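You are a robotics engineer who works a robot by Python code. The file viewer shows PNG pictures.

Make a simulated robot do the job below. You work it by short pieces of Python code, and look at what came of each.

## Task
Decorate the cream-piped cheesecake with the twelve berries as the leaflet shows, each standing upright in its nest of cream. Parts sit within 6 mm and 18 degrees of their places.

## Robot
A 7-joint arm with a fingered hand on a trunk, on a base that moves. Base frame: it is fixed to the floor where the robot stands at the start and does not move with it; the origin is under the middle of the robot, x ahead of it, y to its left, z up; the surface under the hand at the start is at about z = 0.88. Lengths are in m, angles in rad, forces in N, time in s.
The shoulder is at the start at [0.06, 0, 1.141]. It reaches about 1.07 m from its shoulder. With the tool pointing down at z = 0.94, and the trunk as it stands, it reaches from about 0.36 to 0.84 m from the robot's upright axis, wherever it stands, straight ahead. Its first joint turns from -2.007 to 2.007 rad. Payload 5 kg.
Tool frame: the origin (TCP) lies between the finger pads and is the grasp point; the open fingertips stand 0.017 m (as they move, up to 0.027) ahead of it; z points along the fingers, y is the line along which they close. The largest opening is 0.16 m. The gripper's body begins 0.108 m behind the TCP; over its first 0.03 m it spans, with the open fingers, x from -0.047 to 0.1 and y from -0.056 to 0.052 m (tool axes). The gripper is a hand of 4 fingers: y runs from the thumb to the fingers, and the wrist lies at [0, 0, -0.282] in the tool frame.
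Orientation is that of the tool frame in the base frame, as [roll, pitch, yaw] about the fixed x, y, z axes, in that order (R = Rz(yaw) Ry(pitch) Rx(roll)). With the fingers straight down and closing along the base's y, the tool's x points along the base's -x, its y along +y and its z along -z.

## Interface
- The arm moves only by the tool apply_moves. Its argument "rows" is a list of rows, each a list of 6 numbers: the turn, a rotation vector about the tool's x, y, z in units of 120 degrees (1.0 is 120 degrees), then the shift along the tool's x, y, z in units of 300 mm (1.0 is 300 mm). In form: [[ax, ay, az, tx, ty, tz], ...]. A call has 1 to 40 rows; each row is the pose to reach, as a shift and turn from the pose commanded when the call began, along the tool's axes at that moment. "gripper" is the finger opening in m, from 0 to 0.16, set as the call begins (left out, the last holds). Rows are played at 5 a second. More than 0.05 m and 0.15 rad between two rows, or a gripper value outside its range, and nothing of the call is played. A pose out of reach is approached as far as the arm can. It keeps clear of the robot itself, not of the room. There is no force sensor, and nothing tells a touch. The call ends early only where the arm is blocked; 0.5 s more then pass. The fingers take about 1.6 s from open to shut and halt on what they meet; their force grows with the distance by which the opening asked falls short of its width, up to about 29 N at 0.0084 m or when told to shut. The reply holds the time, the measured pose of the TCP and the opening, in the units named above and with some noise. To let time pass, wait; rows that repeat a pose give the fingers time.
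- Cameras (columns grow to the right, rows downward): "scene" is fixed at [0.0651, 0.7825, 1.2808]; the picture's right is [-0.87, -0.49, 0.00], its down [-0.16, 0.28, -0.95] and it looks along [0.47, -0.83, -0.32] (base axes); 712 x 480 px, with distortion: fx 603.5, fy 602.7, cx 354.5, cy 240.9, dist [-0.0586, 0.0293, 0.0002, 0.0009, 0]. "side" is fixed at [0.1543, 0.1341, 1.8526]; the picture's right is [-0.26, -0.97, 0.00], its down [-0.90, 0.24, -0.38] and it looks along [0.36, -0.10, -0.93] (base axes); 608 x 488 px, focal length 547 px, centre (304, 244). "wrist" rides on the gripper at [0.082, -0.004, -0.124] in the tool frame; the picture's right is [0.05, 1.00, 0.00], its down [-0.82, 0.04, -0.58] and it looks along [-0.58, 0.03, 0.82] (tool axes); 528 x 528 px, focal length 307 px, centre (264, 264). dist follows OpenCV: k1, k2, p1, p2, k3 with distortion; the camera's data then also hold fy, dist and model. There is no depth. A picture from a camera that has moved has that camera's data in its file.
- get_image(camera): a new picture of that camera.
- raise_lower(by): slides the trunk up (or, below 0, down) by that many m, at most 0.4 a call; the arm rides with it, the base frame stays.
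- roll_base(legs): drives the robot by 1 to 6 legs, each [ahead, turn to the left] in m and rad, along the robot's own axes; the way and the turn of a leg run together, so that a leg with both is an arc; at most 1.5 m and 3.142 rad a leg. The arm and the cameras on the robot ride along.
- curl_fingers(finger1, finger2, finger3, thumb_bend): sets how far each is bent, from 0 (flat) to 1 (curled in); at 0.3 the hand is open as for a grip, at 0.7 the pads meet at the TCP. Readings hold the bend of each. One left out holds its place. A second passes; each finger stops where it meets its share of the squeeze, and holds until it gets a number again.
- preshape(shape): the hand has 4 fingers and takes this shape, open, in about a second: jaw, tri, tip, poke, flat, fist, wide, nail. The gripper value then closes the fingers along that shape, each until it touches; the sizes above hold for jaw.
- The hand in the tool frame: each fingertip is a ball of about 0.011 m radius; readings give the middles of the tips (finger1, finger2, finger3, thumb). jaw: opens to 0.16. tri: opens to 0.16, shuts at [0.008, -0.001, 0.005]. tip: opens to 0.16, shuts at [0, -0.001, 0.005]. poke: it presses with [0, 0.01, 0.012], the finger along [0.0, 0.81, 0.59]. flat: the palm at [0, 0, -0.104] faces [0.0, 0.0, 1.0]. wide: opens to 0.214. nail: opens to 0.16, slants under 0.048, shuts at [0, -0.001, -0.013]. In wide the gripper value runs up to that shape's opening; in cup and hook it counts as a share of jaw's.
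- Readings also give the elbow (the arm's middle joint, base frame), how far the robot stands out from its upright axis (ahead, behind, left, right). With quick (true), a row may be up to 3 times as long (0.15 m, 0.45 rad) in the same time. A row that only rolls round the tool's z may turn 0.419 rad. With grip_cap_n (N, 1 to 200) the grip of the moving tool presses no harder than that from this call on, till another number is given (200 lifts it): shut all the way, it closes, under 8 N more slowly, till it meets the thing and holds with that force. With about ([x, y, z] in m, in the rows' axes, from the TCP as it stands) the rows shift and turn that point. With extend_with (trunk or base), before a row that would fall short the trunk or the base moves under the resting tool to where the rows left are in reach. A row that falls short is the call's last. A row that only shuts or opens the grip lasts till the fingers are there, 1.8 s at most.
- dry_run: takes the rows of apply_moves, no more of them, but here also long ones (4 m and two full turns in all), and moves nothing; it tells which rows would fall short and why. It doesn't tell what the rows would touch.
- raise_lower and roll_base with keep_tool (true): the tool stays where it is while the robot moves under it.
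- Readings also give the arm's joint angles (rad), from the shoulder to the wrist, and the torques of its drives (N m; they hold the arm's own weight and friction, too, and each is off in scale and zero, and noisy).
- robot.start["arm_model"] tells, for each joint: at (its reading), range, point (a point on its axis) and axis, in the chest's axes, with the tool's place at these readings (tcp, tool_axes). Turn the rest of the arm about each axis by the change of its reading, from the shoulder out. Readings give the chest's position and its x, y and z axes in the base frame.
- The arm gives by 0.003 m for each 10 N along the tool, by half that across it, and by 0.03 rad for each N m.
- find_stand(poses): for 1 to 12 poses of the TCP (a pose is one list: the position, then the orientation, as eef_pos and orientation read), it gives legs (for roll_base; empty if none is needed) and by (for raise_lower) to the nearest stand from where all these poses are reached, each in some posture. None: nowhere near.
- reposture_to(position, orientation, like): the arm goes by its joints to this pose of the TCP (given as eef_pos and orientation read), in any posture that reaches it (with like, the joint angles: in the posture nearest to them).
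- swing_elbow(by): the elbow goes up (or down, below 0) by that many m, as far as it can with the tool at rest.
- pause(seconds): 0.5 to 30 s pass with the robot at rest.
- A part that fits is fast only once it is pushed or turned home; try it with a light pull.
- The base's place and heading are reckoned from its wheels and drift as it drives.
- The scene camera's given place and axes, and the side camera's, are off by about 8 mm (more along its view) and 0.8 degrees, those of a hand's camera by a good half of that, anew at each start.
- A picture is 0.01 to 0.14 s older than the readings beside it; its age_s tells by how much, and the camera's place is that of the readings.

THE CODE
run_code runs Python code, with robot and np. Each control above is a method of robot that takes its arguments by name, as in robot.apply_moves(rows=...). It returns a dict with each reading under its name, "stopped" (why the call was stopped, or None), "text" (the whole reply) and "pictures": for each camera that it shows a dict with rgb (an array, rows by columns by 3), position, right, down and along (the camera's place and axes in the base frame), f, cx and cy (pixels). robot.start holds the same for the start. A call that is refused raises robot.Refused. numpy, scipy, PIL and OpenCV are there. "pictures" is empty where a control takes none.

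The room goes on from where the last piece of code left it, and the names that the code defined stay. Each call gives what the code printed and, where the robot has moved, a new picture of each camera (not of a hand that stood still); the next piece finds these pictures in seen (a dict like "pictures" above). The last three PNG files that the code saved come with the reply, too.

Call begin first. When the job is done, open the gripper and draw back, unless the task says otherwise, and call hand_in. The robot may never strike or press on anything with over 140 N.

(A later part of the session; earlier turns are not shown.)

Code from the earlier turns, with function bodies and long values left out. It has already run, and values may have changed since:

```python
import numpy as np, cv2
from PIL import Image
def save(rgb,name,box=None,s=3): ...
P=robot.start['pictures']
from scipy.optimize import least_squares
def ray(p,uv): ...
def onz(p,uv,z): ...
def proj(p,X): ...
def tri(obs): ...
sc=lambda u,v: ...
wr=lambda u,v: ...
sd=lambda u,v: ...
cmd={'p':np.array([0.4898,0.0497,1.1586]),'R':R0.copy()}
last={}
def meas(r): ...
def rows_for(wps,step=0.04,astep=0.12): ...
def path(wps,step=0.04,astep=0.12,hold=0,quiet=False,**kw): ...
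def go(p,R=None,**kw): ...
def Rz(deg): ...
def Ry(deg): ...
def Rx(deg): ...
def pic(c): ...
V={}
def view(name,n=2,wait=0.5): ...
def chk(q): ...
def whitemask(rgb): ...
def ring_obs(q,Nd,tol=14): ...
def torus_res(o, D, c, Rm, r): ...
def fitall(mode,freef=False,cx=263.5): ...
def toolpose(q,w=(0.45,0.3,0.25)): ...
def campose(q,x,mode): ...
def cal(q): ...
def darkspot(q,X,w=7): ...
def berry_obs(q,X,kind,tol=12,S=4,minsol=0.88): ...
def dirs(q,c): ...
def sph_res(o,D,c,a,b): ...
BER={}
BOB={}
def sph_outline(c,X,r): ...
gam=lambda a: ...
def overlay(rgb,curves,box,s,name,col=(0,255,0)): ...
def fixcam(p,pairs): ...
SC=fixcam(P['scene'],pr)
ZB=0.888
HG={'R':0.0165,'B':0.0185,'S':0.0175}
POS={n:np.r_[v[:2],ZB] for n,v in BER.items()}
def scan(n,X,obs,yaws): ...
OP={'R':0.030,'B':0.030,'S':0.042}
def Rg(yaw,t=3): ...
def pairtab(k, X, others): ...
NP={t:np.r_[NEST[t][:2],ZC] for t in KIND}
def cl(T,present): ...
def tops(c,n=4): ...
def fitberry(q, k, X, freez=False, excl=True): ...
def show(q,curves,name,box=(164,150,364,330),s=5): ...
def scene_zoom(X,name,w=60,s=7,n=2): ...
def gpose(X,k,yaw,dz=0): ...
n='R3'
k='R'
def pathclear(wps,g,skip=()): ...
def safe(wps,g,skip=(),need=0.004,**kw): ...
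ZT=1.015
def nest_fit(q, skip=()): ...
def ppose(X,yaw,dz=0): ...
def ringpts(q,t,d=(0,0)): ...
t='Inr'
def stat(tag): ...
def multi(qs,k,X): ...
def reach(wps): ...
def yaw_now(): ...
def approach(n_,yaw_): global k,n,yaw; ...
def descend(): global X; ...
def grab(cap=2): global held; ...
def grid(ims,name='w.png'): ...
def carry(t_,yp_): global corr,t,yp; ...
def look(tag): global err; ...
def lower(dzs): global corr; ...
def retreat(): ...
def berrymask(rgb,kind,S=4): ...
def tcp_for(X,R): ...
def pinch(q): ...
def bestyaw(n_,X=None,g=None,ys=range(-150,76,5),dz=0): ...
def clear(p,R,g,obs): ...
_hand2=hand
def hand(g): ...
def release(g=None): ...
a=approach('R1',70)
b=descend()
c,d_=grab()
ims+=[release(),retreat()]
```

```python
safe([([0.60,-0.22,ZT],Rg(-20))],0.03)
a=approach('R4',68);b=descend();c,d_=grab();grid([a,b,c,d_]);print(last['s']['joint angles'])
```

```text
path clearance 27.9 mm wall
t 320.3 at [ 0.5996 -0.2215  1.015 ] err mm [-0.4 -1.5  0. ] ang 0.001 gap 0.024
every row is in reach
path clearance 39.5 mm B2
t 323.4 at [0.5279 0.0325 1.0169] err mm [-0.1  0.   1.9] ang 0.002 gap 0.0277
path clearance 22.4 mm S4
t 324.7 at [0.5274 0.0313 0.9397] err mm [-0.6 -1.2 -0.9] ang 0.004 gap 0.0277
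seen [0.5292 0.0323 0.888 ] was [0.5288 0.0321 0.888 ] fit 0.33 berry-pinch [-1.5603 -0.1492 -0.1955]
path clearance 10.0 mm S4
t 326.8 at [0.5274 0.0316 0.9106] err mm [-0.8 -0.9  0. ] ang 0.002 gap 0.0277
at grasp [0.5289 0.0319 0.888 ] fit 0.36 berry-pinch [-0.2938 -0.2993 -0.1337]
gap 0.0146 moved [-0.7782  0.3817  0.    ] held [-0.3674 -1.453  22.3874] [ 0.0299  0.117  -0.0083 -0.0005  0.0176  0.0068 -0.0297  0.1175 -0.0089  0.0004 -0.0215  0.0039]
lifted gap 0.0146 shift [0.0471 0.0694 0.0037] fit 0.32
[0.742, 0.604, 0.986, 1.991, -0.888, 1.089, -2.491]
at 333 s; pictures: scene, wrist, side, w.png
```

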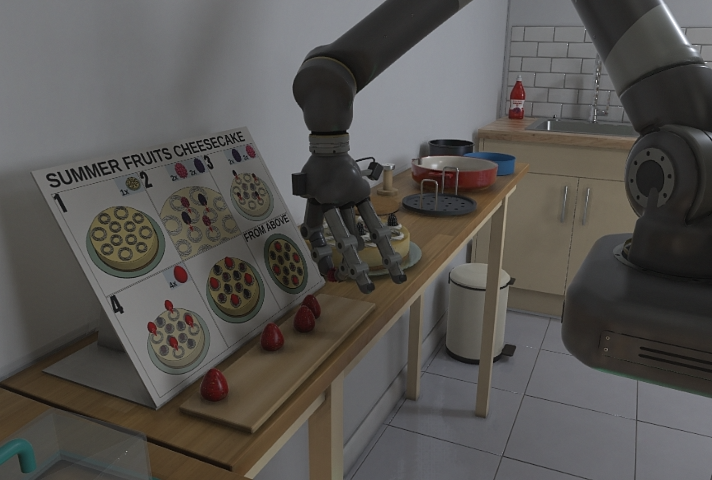

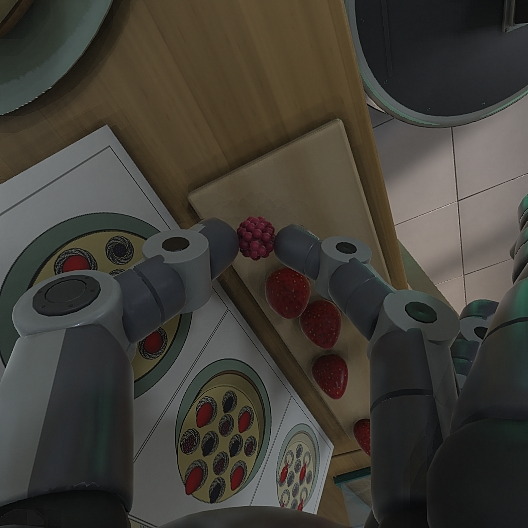

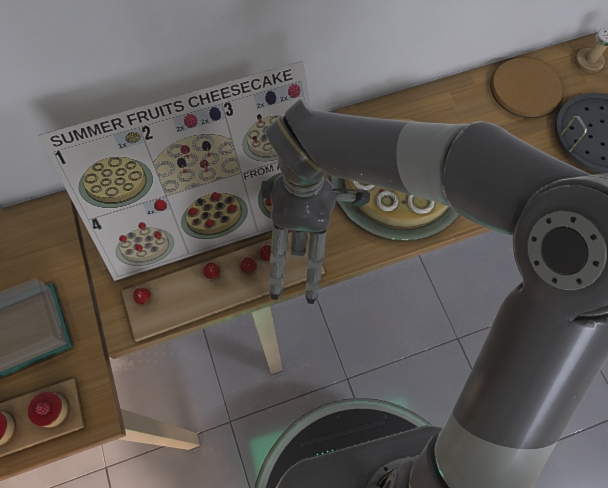

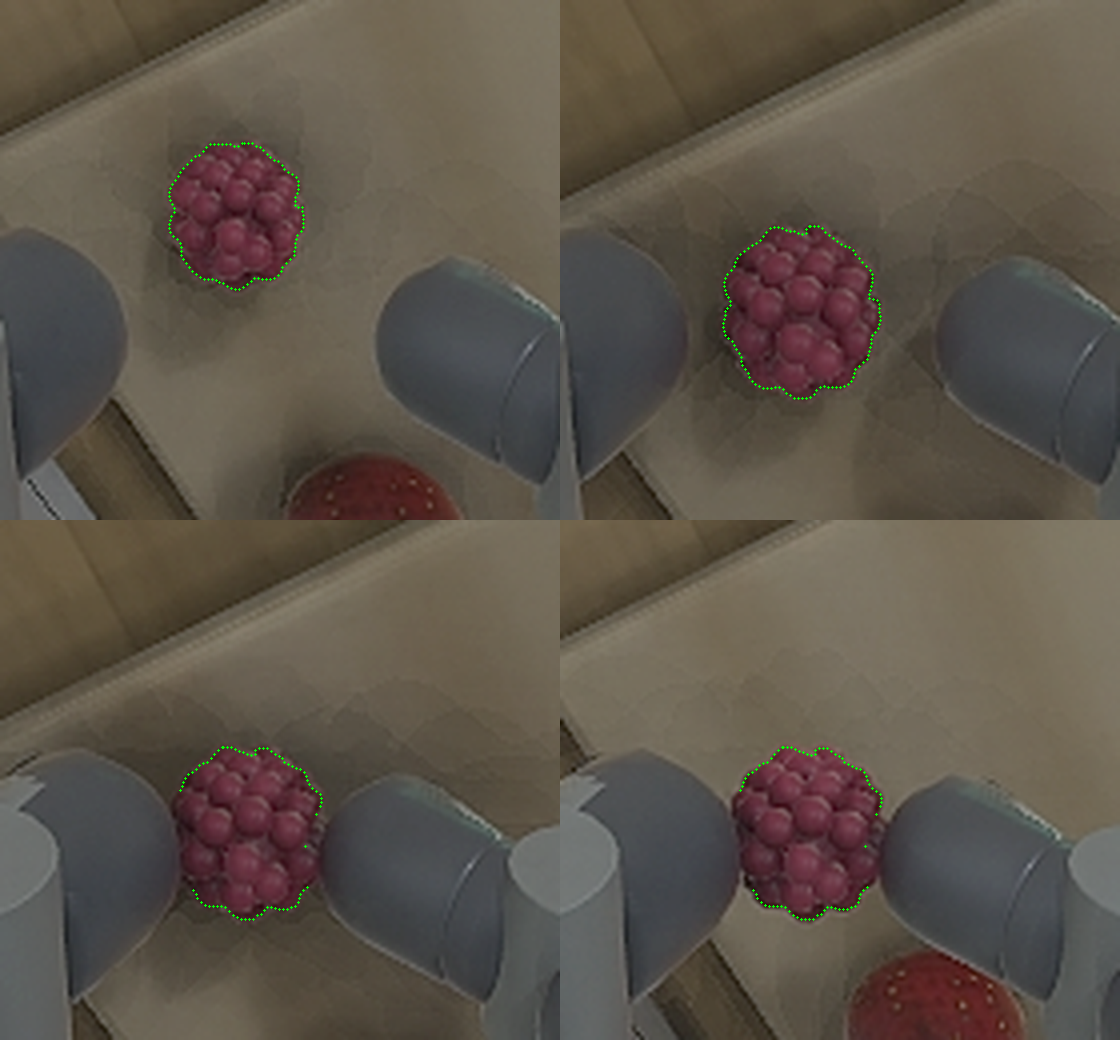

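```python
ims=[carry('Onl',-5)]+lower([0.008,0.004,0.0015])
assert np.linalg.norm(err[:2])<0.0015
ims+=[release(),retreat()];grid(ims);scene_zoom(NP[t]+[0,0,0.01],'s.png',40,10,3)
HG['S']=0.019
for m in('S1','S2','S3','S4'):print(m,bestyaw(m))
```

```text
every row is in reach
path clearance 26.9 mm S4
t 336.8 at [ 0.5587 -0.1393  1.0161] err mm [-0.2 -1.3  1.1] ang 0.007 gap 0.0146
path clearance 19.9 mm B3
t 337.9 at [ 0.56   -0.1381  0.9738] err mm [ 1.1 -0.1  0.4] ang 0.003 gap 0.0146
hover shift [ 0.2 -0.1 -0. ] fit 0.32 base-nest [ 0.7 -0.4 20.4] rings 0 [0. 0.] gap 0.0146 [-0.0005  0.0176  0.0068  0.0004 -0.0215  0.0039] [-19.77, 5.12, -8.49]
path clearance 16.9 mm B3
dz 0.0080 shift [ 0.2 -0.1 -0. ] fit 0.59 base-nest [-0.1 -0.4  8.3] rings 0 [0. 0.] gap 0.0146 [-0.0005  0.0176  0.0068  0.0004 -0.0215  0.0039] [-20.29, 5.49, -8.19]
path clearance 15.7 mm leaf
dz 0.0040 shift [ 0.1 -0.1 -0. ] fit 1.03 base-nest [0.2 1.2 4.5] rings 0 [0. 0.] gap 0.0146 [-0.0005  0.0176  0.0068  0.0004 -0.0215  0.0039] [-20.46, 5.73, -8.5]
path clearance 14.6 mm leaf
dz 0.0015 shift [ 0.2 -0.2 -0. ] fit 0.28 base-nest [-0.7 -0.5  1.3] rings 0 [0. 0.] gap 0.0146 [-0.0005  0.0176  0.0068  0.0004 -0.0215  0.0039] [-20.46, 5.55, -8.18]
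open shift [2.1 0.6 0. ] fit 0.38 base-nest [-0.6 -0.5  1.3] rings 0 [0. 0.] gap 0.0228 [ 0.0001  0.024   0.0071 -0.0001 -0.0253  0.0049] [-20.54, 5.8, -7.97]
placed off by mm [-1.3  0.5] fit 0.38
S1 [(50, 17.0), (-30, -0.5), (0, -2.1), (-150, -14.6), (-140, -16.5)]
S2 [(40, 16.3), (10, 5.4), (-150, -15.9), (-140, -17.0), (-75, -17.7)]
S3 [(50, 22.7), (-15, -3.1), (-150, -11.2), (-45, -17.6), (-120, -17.7)]
S4 [(55, 28.4), (-150, -1.0), (-15, -4.8), (5, -5.1), (-25, -6.7)]
at 350 s; pictures: scene, wrist, side, w.png, s.png
```

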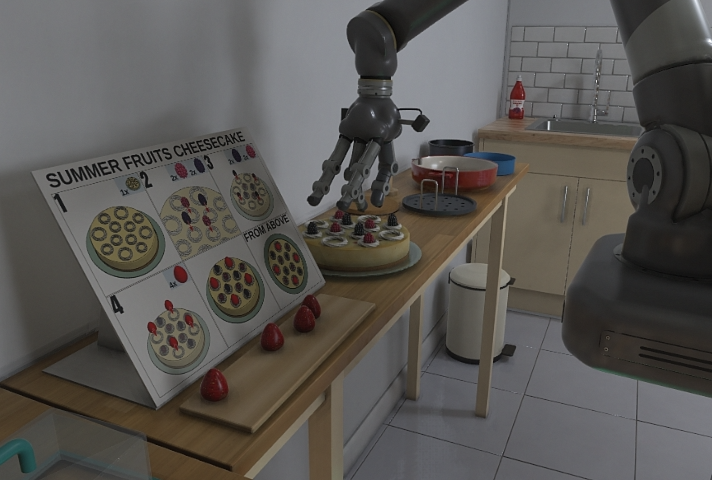

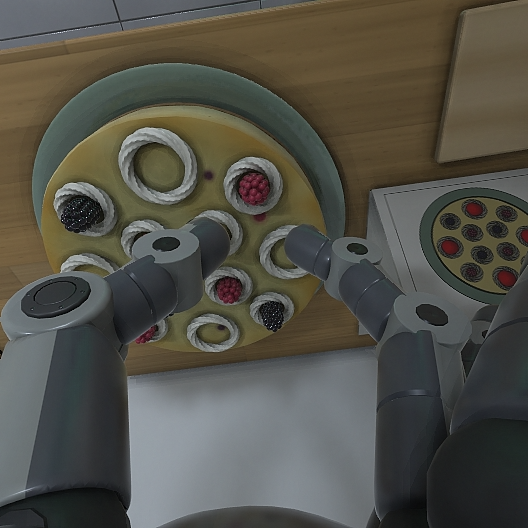

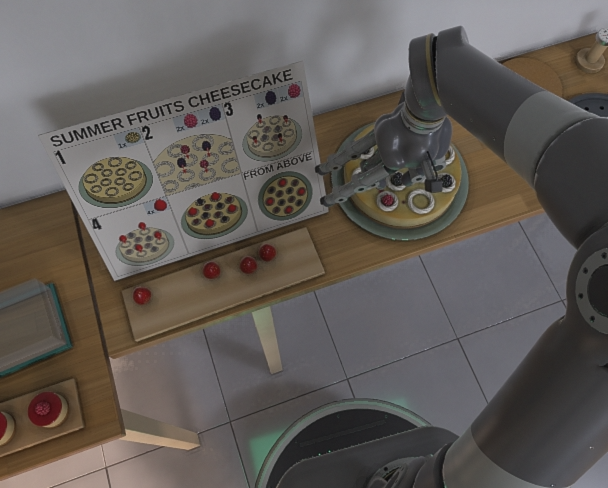

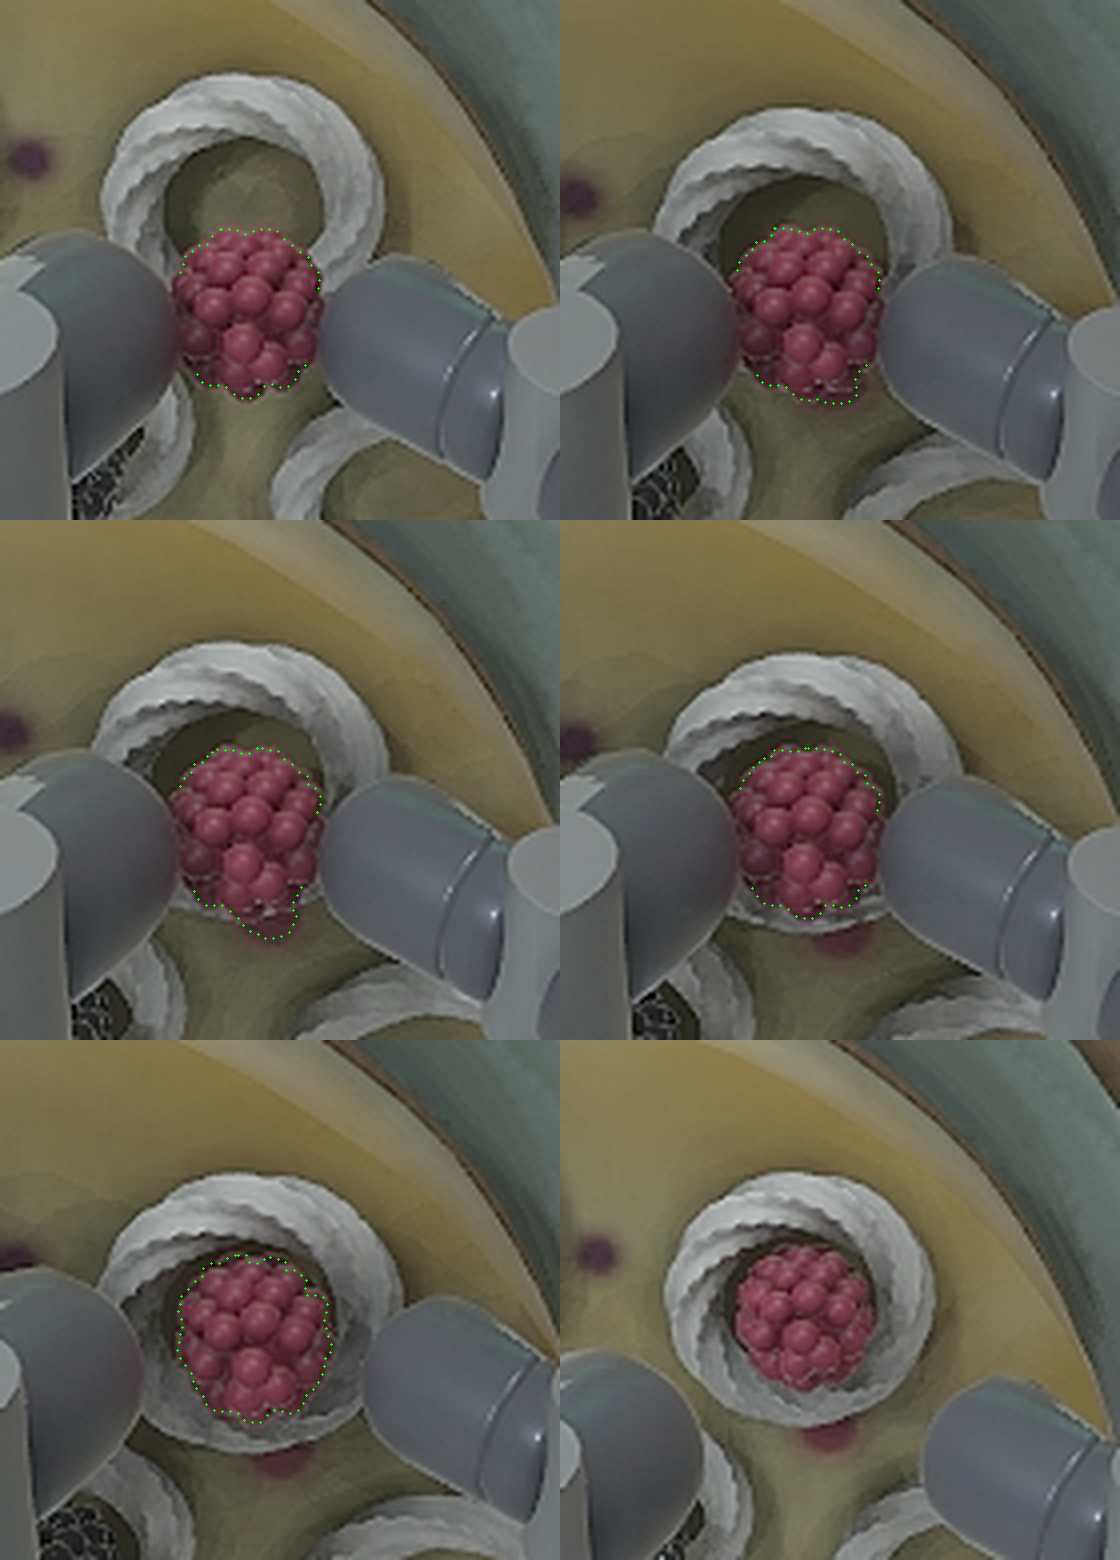

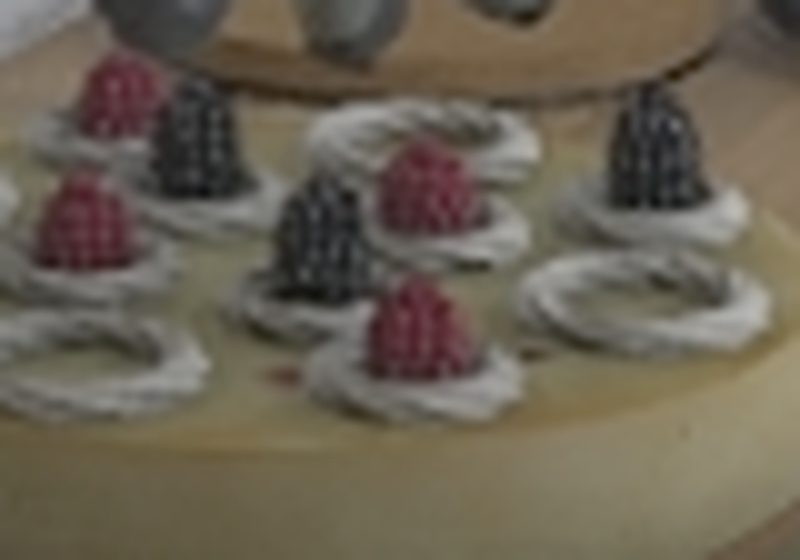

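```python
U=np.c_[np.cos(np.linspace(0,2*np.pi,120,endpoint=False)),np.sin(np.linspace(0,2*np.pi,120,endpoint=False))]
an=np.linspace(0,2*np.pi,36,endpoint=False)
def prof(a):
    # a: height, max radius, height of max, base radius, top exponent
    H,Rm,hm,rb,e1,e2=a
    s=np.linspace(0,1,7);zl=hm*s;rl=rb+(Rm-rb)*(1-(1-s)**2)
    s=np.sin(np.linspace(0.08,1,14)*np.pi/2);zu=hm+(H-hm)*s;ru=Rm*np.clip(1-s**e1,0,1)**e2
    return np.r_[zl,zu],np.r_[rl,ru]
def body(a):
    z,r=prof(a);return np.concatenate([np.c_[ri*np.cos(an),ri*np.sin(an),zi+0*an] for zi,ri in zip(z,r)])
def pj(c,X):
    if 'dist' in c: return proj(c,X)
    W=X-c['position'];d=W@c['along'];return np.c_[c['cx']+c['f']*(W@c['right'])/d,c['cy']+c['f']*(W@c['down'])/d]
def sil_res(c,ct,Pw):
    h=(pj(c,Pw)@U.T).max(0);return (ct@U.T-h).max(1)*np.linalg.norm(Pw[0]-c['position'])/c['f']*1000
Sn_=['S1','S2','S3','S4']
sco={m:berry_obs(dict(SC,rgb=P['scene']['rgb']),BER[m][:3],'S') for m in Sn_[:3]}
def res(x):
    Bd=body(x[8:14]);o=[]
    for i,m in enumerate(Sn_):
        Pw=Bd+[x[2*i],x[2*i+1],ZB]
        o+=[sil_res(c,ct,Pw) for kk,c,ct in BOB[m]]
        if sco.get(m) is not None:o.append(sil_res(SC,sco[m],Pw))
    return np.concatenate(o)
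x0=np.r_[np.concatenate([BER[m][:2] for m in Sn_]),0.036,0.0155,0.010,0.009,1.8,0.6]
s=least_squares(res,x0,loss='cauchy',f_scale=0.5,x_scale=np.r_[[0.001]*12,0.1,0.1],diff_step=1e-4,max_nfev=40)
print(s.x,np.median(abs(s.fun)));SA=s.x[8:14];SB=body(SA)
z,r=prof(SA);print(np.round(np.c_[z,r].T*1000,1))
for i,m in enumerate(Sn_): print(m,s.x[2*i:2*i+2],POS[m]);POS[m]=np.r_[s.x[2*i:2*i+2],ZB]
zz=np.linspace(0,SA[0],200);rr=np.interp(zz,z,r)
for h in(.015,.017,.019,.021):
    for rb in(0.0098,0.0127):
        x=rr+np.sqrt(np.clip(rb**2-(zz-h)**2,0,None))-1*(abs(zz-h)>rb);i=x.argmax();print(h,rb,'ball radial %.1f contact z %.1f angle %.0f'%(x[i]*1000,zz[i]*1000,np.degrees(np.arcsin((h-zz[i])/rb))))
```

```text
[0.5046 0.3354 0.5197 0.2055 0.5127 0.1385 0.5059 0.0781 0.0377 0.0155 0.0102 0.007  1.436  0.5929] 0.43837276234787825
[[ 0.   1.7  3.4  5.1  6.8  8.5 10.2 13.7 16.7 19.6 22.4 25.1 27.5 29.8 31.8 33.6 35.1 36.2 37.1 37.6 37.7]
 [ 7.   9.6 11.7 13.4 14.6 15.3 15.5 15.  14.3 13.5 12.4 11.3 10.1  8.8  7.5  6.1  4.8  3.4  2.1  0.9  0. ]]
S1 [0.5046 0.3354] [0.5042 0.3352 0.888 ]
S2 [0.5197 0.2055] [0.5199 0.2056 0.888 ]
S3 [0.5127 0.1385] [0.5128 0.1382 0.888 ]
S4 [0.5059 0.0781] [0.5058 0.0779 0.888 ]
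0.015 0.0098 ball radial 24.8 contact z 13.7 angle 8
0.015 0.0127 ball radial 27.7 contact z 13.3 angle 8
0.017 0.0098 ball radial 24.3 contact z 14.8 angle 13
0.017 0.0127 ball radial 27.3 contact z 14.0 angle 14
0.019 0.0098 ball radial 23.9 contact z 16.7 angle 14
0.019 0.0127 ball radial 26.8 contact z 16.1 angle 13
0.021 0.0098 ball radial 23.3 contact z 18.2 angle 17
0.021 0.0127 ball radial 26.3 contact z 17.3 angle 17
at 350 s; pictures: none, as the robot has not moved
```

```python
_fb=fitberry
def fitberry(q,k,X,**kw):
    if k!='S': return _fb(q,k,X,**kw)
    X1,ct,e=_fb(q,k,X,**kw);c=cal(q)
    s=least_squares(lambda x:sil_res(c,ct,SB+[X[0]+x[0]/1000,X[1]+x[1]/1000,X[2]]),np.array([0.01,0.01]),loss='cauchy',f_scale=0.5)
    return np.array(X)+[s.x[0]/1000,s.x[1]/1000,0],ct,1.48*np.median(abs(s.fun))
HG['S']=0.0205;OP['S']=0.042
for tt in('Sf','Sr','Sl','Sn'):print(tt,bestyaw('S4',NP[tt],0.036,ys=range(-190,91,5)))
a=approach('S4',55);b=descend();c,d_=grab();grid([a,b,c,d_]);print(last['s']['text'])
```

```text
Sf [(50, 10.6), (0, 9.8), (-30, 9.6), (85, 8.8), (-175, 8.1)]
Sr [(50, 10.9), (-50, 10.2), (-80, 10.0), (-130, 9.7), (-170, 9.5)]
Sl [(50, 9.8), (-80, 9.7), (-165, 8.6), (20, 6.7), (90, 6.3)]
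Sn [(-130, 10.7), (0, 10.2), (-30, 10.0), (-180, 9.9), (90, 9.8)]
every row is in reach
path clearance 44.6 mm leaf
t 352.4 at [0.5047 0.0779 1.015 ] err mm [-0.5 -0.7  0. ] ang 0.006 gap 0.0415
path clearance 39.0 mm S3
t 353.6 at [0.5048 0.0788 0.9435] err mm [-0.4  0.2 -0.1] ang 0.006 gap 0.0415
seen [0.504  0.0746 0.888 ] was [0.5059 0.0781 0.888 ] fit 3.26 berry-pinch [ 4.2827 -0.4547  0.0143]
Traceback (most recent call last):
  File "code44", line 10, in <module>
    a=approach('S4',55);b=descend();c,d_=grab();grid([a,b,c,d_]);print(last['s']['text'])
  File "code25", line 22, in approach
    assert np.linalg.norm(X-POS[n])<0.003
           ^^^^^^^^^^^^^^^^^^^^^^^^^^^^^^
AssertionError
at 355 s; pictures: scene, wrist, side
```

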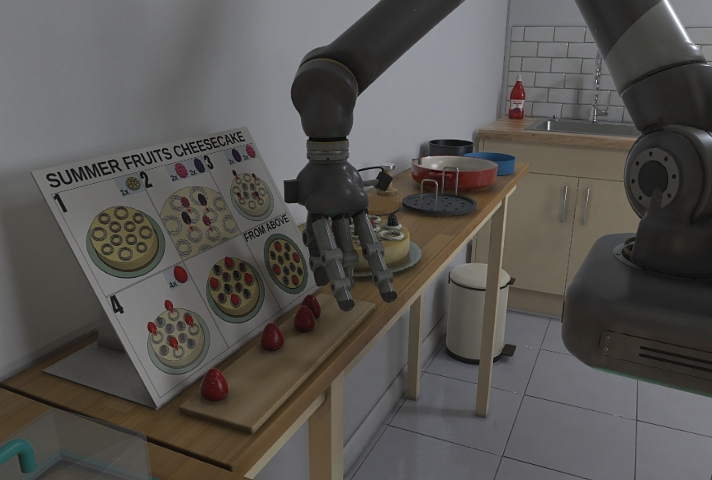

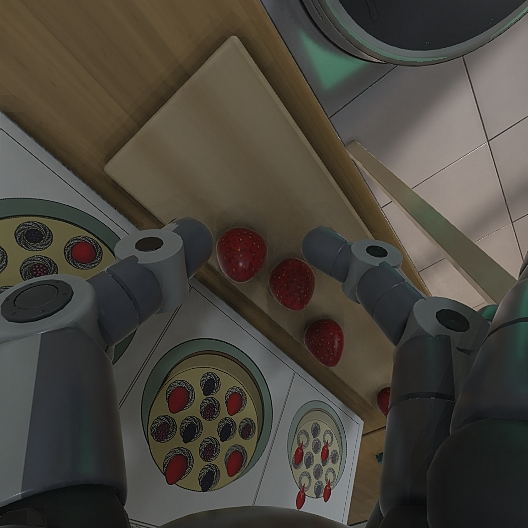

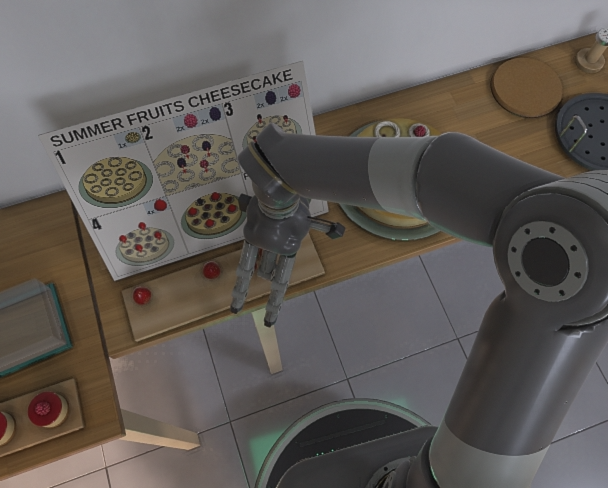

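```python
q=V['t'];print('rough',onz(cal(q),(242,254),ZB+0.014),onz(P['side'],(267,252),ZB+0.014),onz(P['side'],(281,261),ZB+0.014))
POS['S4']=np.r_[onz(cal(q),(242,254),ZB+0.014)[:2],ZB]
safe([([*cmd['p'][:2],ZT],cmd['R'],0.02),([0.50,0.09,1.0],Rg(10))],0.042);qa=view('m1')
safe([([0.51,0.2,1.0],Rg(10))],0.042);qb=view('m2')
safe([([0.50,0.28,1.01],Rg(45))],0.042);qc=view('m3')
for m in Sn_:
    ob=[(cal(q),berry_obs(cal(q),POS[m]+[0,0,0.014],'S')) for q in(qa,qb,qc,V['t'])];ob=[o for o in ob if o[1] is not None]
    s=least_squares(lambda x:np.concatenate([sil_res(c,ct,SB+POS[m]+[x[0]/1000,x[1]/1000,0]) for c,ct in ob]),np.array([0.01,0.01]),loss='cauchy',f_scale=0.5)
    POS[m]=POS[m]+[s.x[0]/1000,s.x[1]/1000,0];print(m,len(ob),s.x,POS[m],np.median(abs(s.fun)))
for m in Sn_:print(m,bestyaw(m,ys=range(-190,101,5)))
Image.fromarray(np.hstack([overlay(q['rgb'],[proj(cal(q),POS[m]+[0,0,0.037]) for m in Sn_],(130,80,430,330),2.5,None) for q in(qa,qb)])).save('w.png')
scene_zoom(POS['S4']+[0,0,0.02],'s.png',50,8,3)
```

```text
rough [0.5283 0.0994 0.902 ] [0.5297 0.1054 0.902 ] [0.5056 0.0846 0.902 ]
path clearance 24.7 mm S4
t 357.1 at [0.501  0.0908 1.0003] err mm [1.  0.8 0.3] ang 0.005 gap 0.0415
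path clearance 56.2 mm S3
t 359.2 at [0.5102 0.1982 1.0016] err mm [ 0.2 -1.8  1.6] ang 0.007 gap 0.0412
path clearance 60.2 mm S2
t 361.7 at [0.5004 0.2804 1.0101] err mm [0.4 0.4 0.1] ang 0.004 gap 0.0412
S1 2 [0.1888 0.3293] [0.5047 0.3357 0.888 ] 0.35469000196823
S2 4 [0.3134 0.0869] [0.52   0.2056 0.888 ] 0.5689960290613421
S3 3 [0.3922 0.1931] [0.5131 0.1387 0.888 ] 0.35804353219078866
S4 3 [-0.1178 -0.2629] [0.5281 0.0992 0.888 ] 0.2896407906679793
S1 [(50, 17.3), (-175, 11.9), (100, 1.3), (-30, -1.1), (0, -2.7)]
S2 [(40, 16.9), (10, 5.6), (-170, 4.5), (-190, -0.8), (100, -2.9)]
S3 [(80, 9.3), (100, 7.7), (-190, -1.5), (-15, -2.3), (-150, -12.8)]
S4 [(65, 4.7), (100, -2.5), (-5, -3.9), (-190, -4.9), (-150, -16.8)]
at 363 s; pictures: scene, wrist, side, w.png, s.png
```

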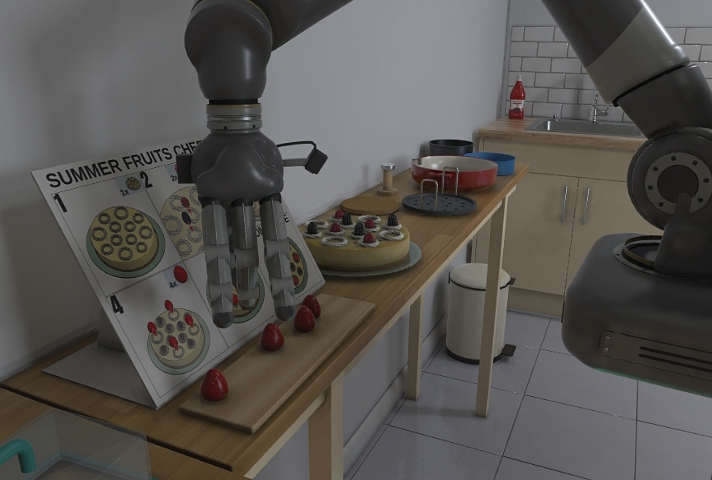

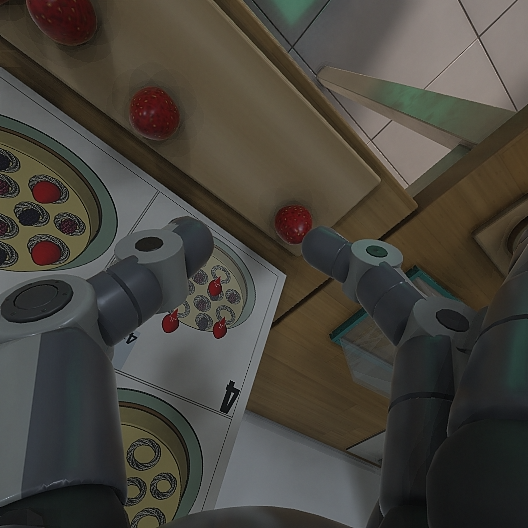

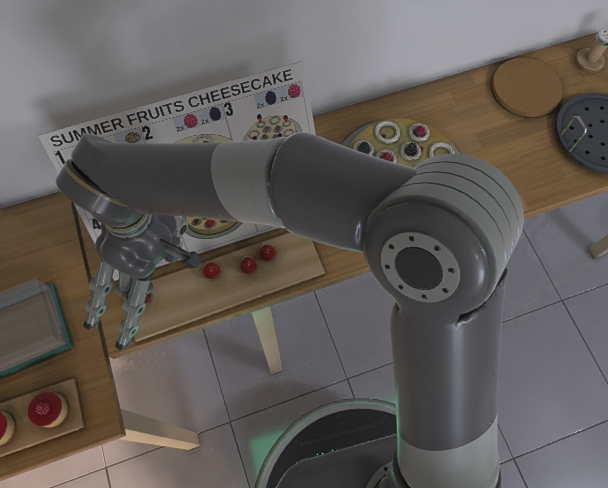

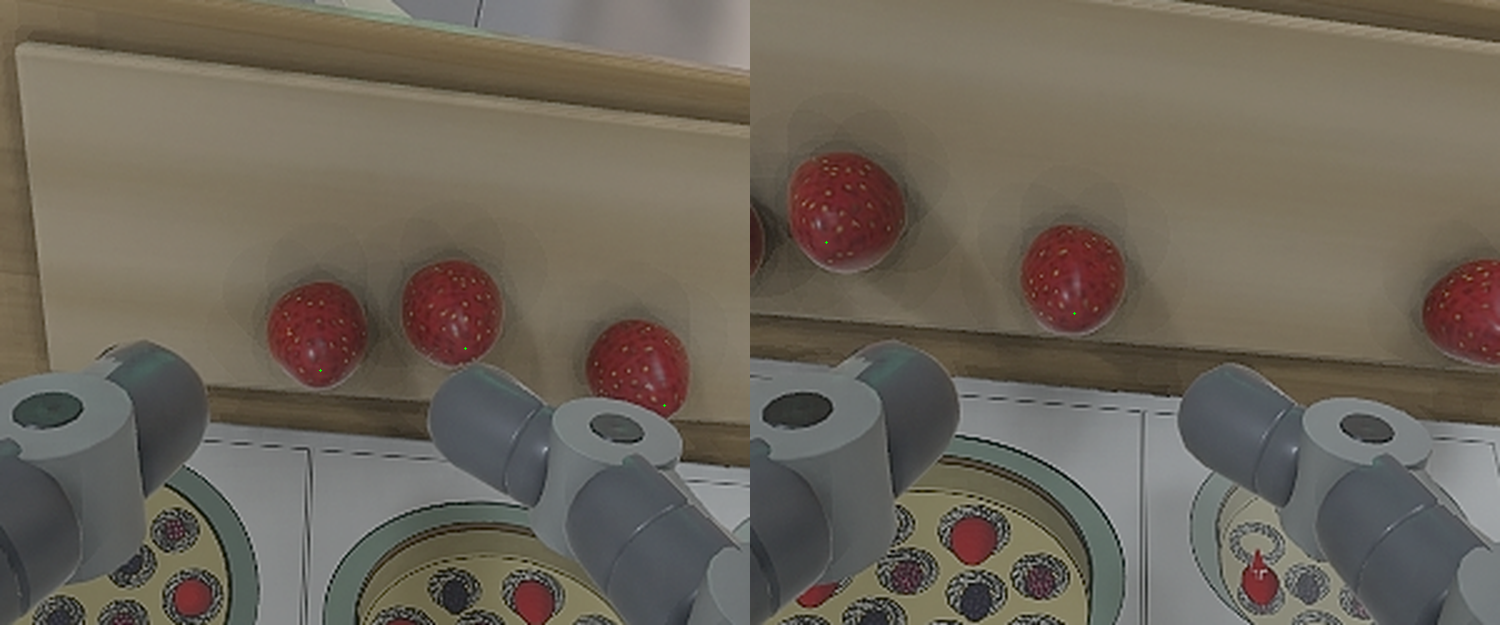

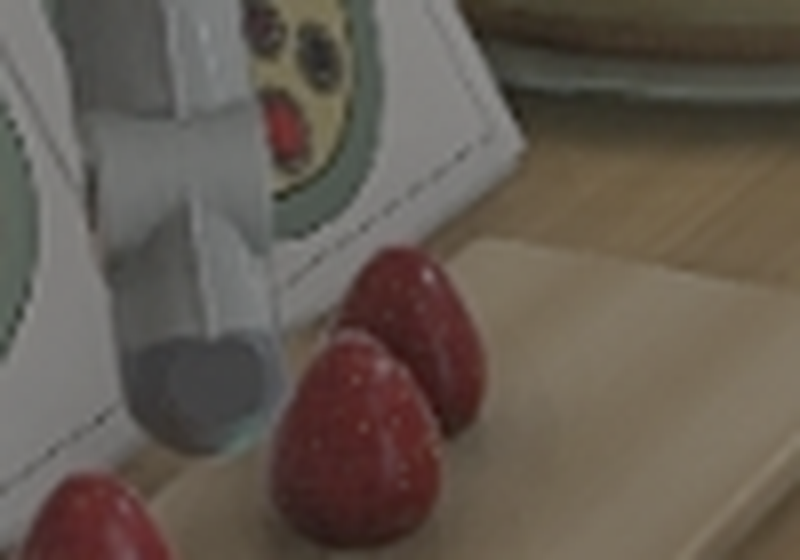

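```python
a=approach('S1',50);b=descend();c,d_=grab();grid([a,b,c,d_]);print(last['s']['text'])
```

```text
every row is in reach
path clearance 35.0 mm box
t 363.8 at [0.5049 0.3368 1.0154] err mm [0.8 0.5 0.4] ang 0.005 gap 0.0412
path clearance 22.6 mm box
t 365.0 at [0.5028 0.3364 0.943 ] err mm [-1.3  0.1 -0.6] ang 0.005 gap 0.0412
seen [0.5045 0.3356 0.888 ] was [0.5047 0.3357 0.888 ] fit 0.44 berry-pinch [-0.0936 -0.125   0.2107]
path clearance 17.4 mm leaf
t 367.0 at [0.5036 0.3367 0.9132] err mm [-0.4  0.5 -0.4] ang 0.005 gap 0.0412
at grasp [0.5047 0.3357 0.888 ] fit 0.38 berry-pinch [-0.2687 -0.6085  0.2421]
gap 0.0269 moved [-2.2318  1.8825  0.    ] held [-0.3847  0.0963 26.0753] [ 0.0307  0.114  -0.0056  0.0011  0.0242  0.0054 -0.03    0.1148 -0.0061 -0.0003 -0.0244  0.0036]
lifted gap 0.0266 shift [0.2211 0.0036 0.0004] fit 0.35
t: 373.1
eef_pos: [0.5029, 0.335, 0.9485]
orientation: [3.09, -0.002, -2.273]
finger_gap: 0.0266
shape: tip
bend: [0.1, 0.63, 0.09, 0.64]
fingertips: [[0.0307, 0.114, -0.0056], [0.0011, 0.0242, 0.0054], [-0.03, 0.1148, -0.0061], [-0.0003, -0.0244, 0.0036]]
joint angles: [0.037, 0.744, 0.913, 1.726, -0.944, 1.185, -1.674]
joint torques: [1.48, -22.44, 8.23, -7.8, 0.31, 0.14, -0.09]
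elbow: [0.3419, 0.0208, 1.406]
trunk travel left (down, up): [-0.75, 0.24]
robot x, y, heading: [-0.0002, -0.0008, -0.004]
stands out: [0.581, 0.302, 0.451, 0.345]
chest position: [0.0007, 0.0002, 1.1411]
chest axes: [[1.0, 0.0, -0.0001], [0.0, 1.0, -0.0002], [0.0001, 0.0002, 1.0]]
at 373 s; pictures: scene, wrist, side, w.png
```

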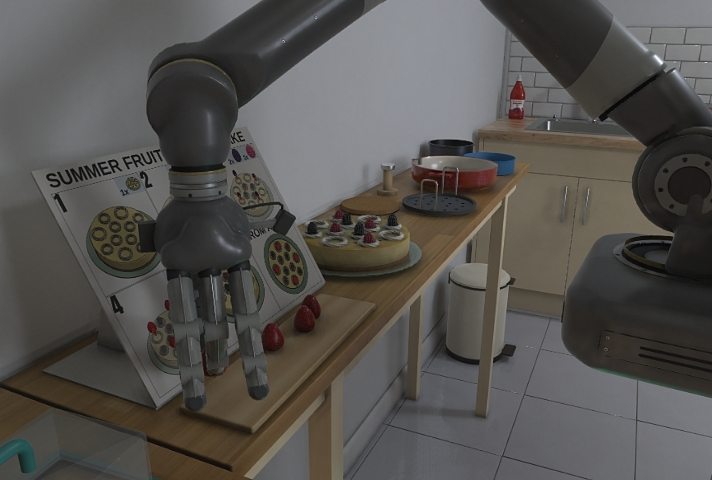

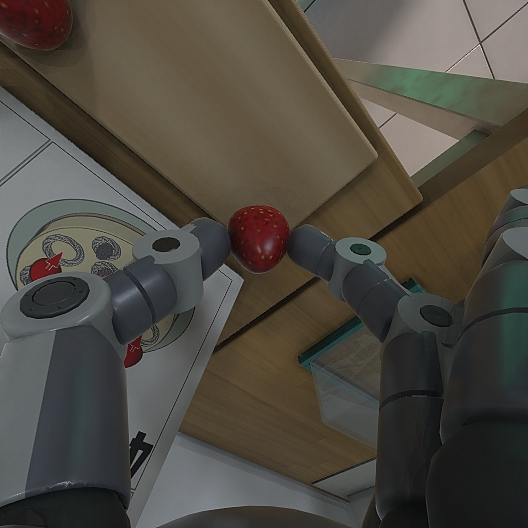

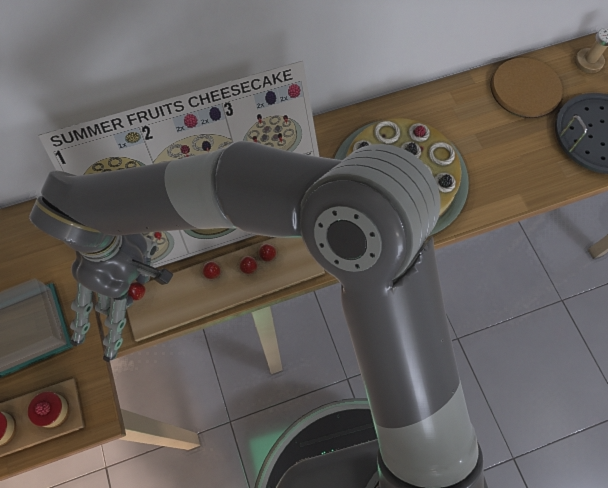

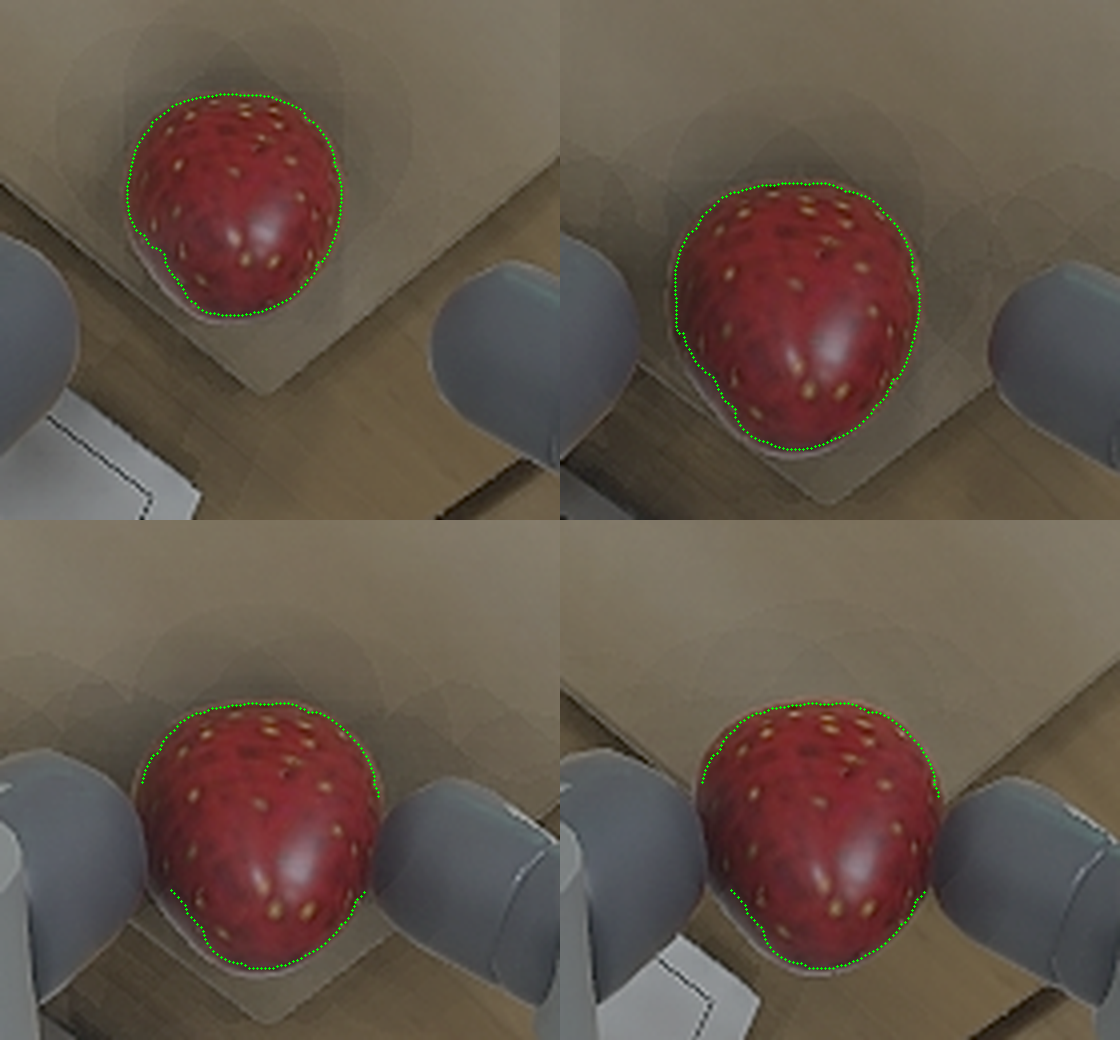

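```python
_hand3=hand
def hand(g): return np.vstack([_hand3(g),[(sx,.114,-.0056,.011) for sx in(-.03,.03)],[(sx,.101,-.026,.014) for sx in(-.03,.03)]]) if g>0.031 or k=='S' else _hand3(g)
G=np.array([0,0.0004,0.005])
for tt in('Sf','Sr','Sl','Sn'):print(tt,bestyaw(n,NP[tt],0.036,ys=range(-190,91,5)))
ims=[carry('Sf',50)]+lower([0.008,0.003,0.0005]);grid(ims);scene_zoom(NP[t]+[0,0,0.01],'s.png',40,10,3)
```

```text
Sf [(50, 11.2), (0, 8.7), (-30, 8.5), (80, 7.9), (-190, 7.7)]
Sr [(50, 11.5), (-50, 11.0), (-80, 9.8), (15, 8.8), (-130, 8.7)]
Sl [(-85, 8.8), (50, 8.8), (-165, 8.8), (-120, 6.0), (20, 5.5)]
Sn [(-130, 11.3), (-30, 10.8), (0, 9.5), (-180, 8.8), (90, 8.8)]
every row is in reach
path clearance 22.7 mm box
t 379.7 at [ 0.704  -0.1871  1.014 ] err mm [ 0.8 -0.4 -1. ] ang 0.005 gap 0.0263
path clearance 25.5 mm B1
t 380.9 at [ 0.7021 -0.1869  0.9775] err mm [-1.1 -0.2  0.5] ang 0.004 gap 0.0263
hover shift [-0.1 -0.4 -0. ] fit 0.32 base-nest [-0.4 -0.5 20.7] rings 0 [0. 0.] gap 0.0263 [-0.0003  0.0237  0.0058 -0.0003 -0.0244  0.0036] [-30.0, 7.34, -8.8]
path clearance 16.6 mm B1
dz 0.0080 shift [-0.2 -0.4 -0. ] fit 0.24 base-nest [ 0.5 -0.2  8.1] rings 0 [0. 0.] gap 0.0263 [-0.0003  0.0237  0.0058 -0.0003 -0.0244  0.0036] [-29.88, 7.47, -8.36]
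path clearance 13.6 mm R2
dz 0.0030 shift [-0.2 -0.4 -0. ] fit 0.27 base-nest [-0.4  0.7  2.7] rings 0 [0. 0.] gap 0.0263 [-0.0003  0.0237  0.0058 -0.0003 -0.0244  0.0036] [-30.2, 7.7, -8.6]
path clearance 12.0 mm R2
dz 0.0005 shift [-0.2 -0.4 -0. ] fit 0.26 base-nest [-0.2 -0.4  0.8] rings 0 [0. 0.] gap 0.0263 [-0.0003  0.0237  0.0058 -0.0003 -0.0244  0.0036] [-30.27, 7.35, -8.46]
at 387 s; pictures: scene, wrist, side, w.png, s.png
```

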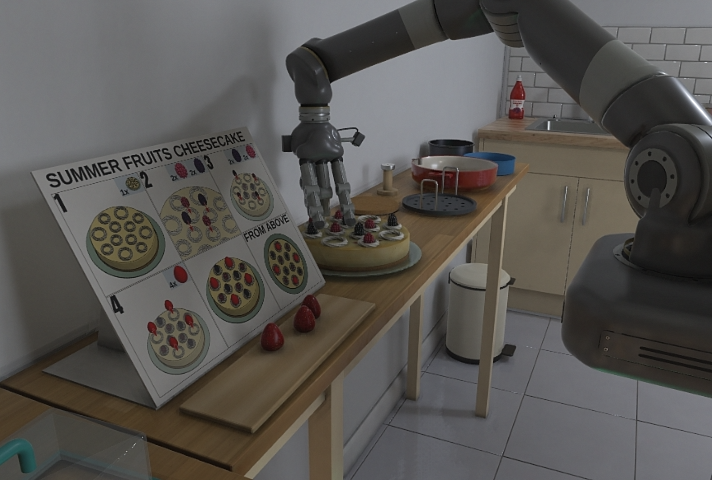

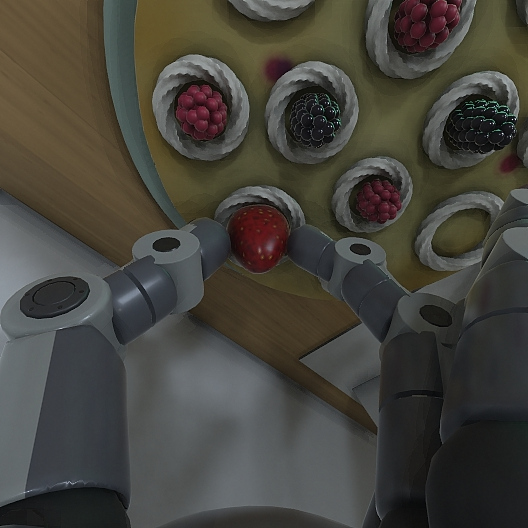

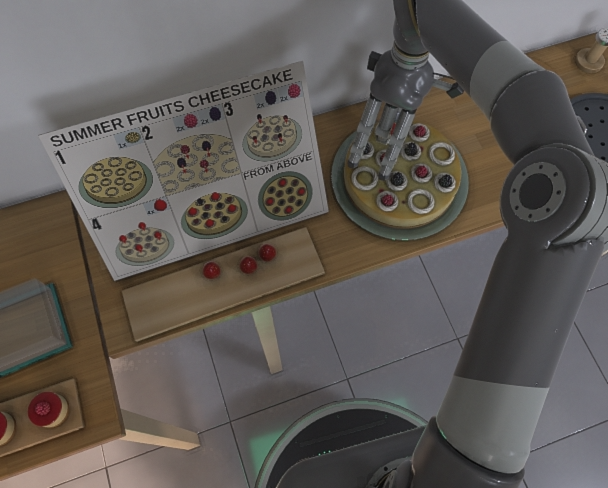

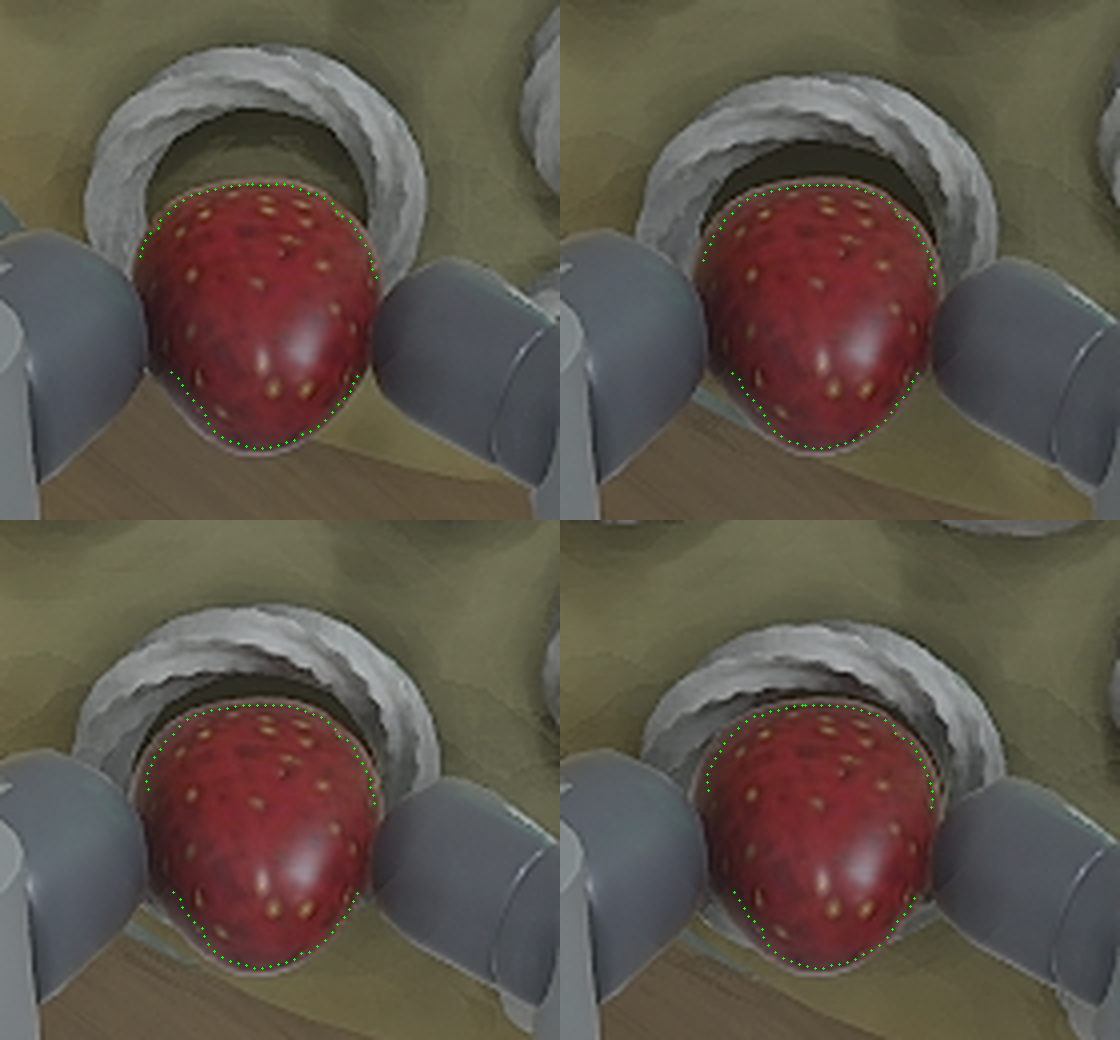

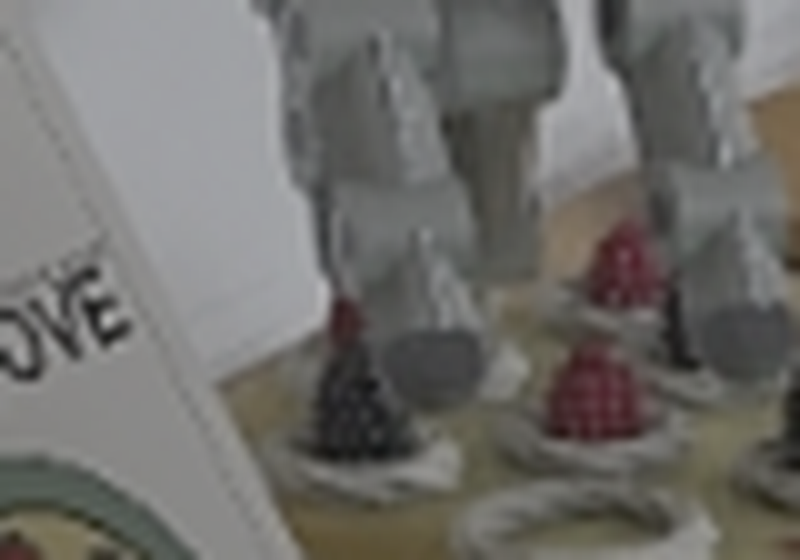

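```python
ims=[release(0.036),retreat()];scene_zoom(NP[t]+[0,0,0.01],'s.png',40,10,3)
safe([([0.60,-0.18,ZT],Rg(45))],0.036)
print(bestyaw('S2'))
a=approach('S2',40);b=descend();c,d_=grab();grid(ims+[a,b,c,d_])
```

```text
open shift [ 0.4 -0.5 -0. ] fit 0.48 base-nest [-0.4 -0.7  0.9] rings 0 [0. 0.] gap 0.0349 [ 0.0002  0.0292  0.0061 -0.0005 -0.0307  0.0039] [-30.39, 7.65, -8.38]
placed off by mm [ 0.1 -0.4] fit 0.43
path clearance 32.4 mm S1
t 394.7 at [ 0.5997 -0.1798  1.015 ] err mm [-0.3  0.2  0. ] ang 0.004 gap 0.0352
[(35, 18.4), (-150, -16.5), (-85, -17.2), (-50, -17.5), (-120, -17.8)]
every row is in reach
path clearance 41.6 mm B3
t 398.4 at [0.5222 0.2055 1.0149] err mm [ 1.8  0.4 -0.1] ang 0.004 gap 0.0407
path clearance 31.2 mm leaf
t 399.8 at [0.5201 0.2057 0.9417] err mm [-0.3  0.6 -1.8] ang 0.001 gap 0.0407
seen [0.5199 0.2057 0.888 ] was [0.52   0.2056 0.888 ] fit 0.28 berry-pinch [ 0.0302 -0.1801 -0.6938]
path clearance 16.2 mm leaf
t 402.0 at [0.5207 0.2049 0.9133] err mm [ 0.3 -0.2 -0.2] ang 0.002 gap 0.0407
at grasp [0.5201 0.2061 0.888 ] fit 0.40 berry-pinch [-0.3643  0.3852 -0.1443]
gap 0.0267 moved [ 1.1258 -0.8001  0.    ] held [-0.6723 -1.6423 25.2577] [ 0.0298  0.1149 -0.007   0.0007  0.0233  0.0065 -0.03    0.1165 -0.0073 -0.0003 -0.0268  0.0032]
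lifted gap 0.0267 shift [ 0.1294 -0.3277 -0.0176] fit 0.58
at 408 s; pictures: scene, wrist, side, s.png, w.png
```

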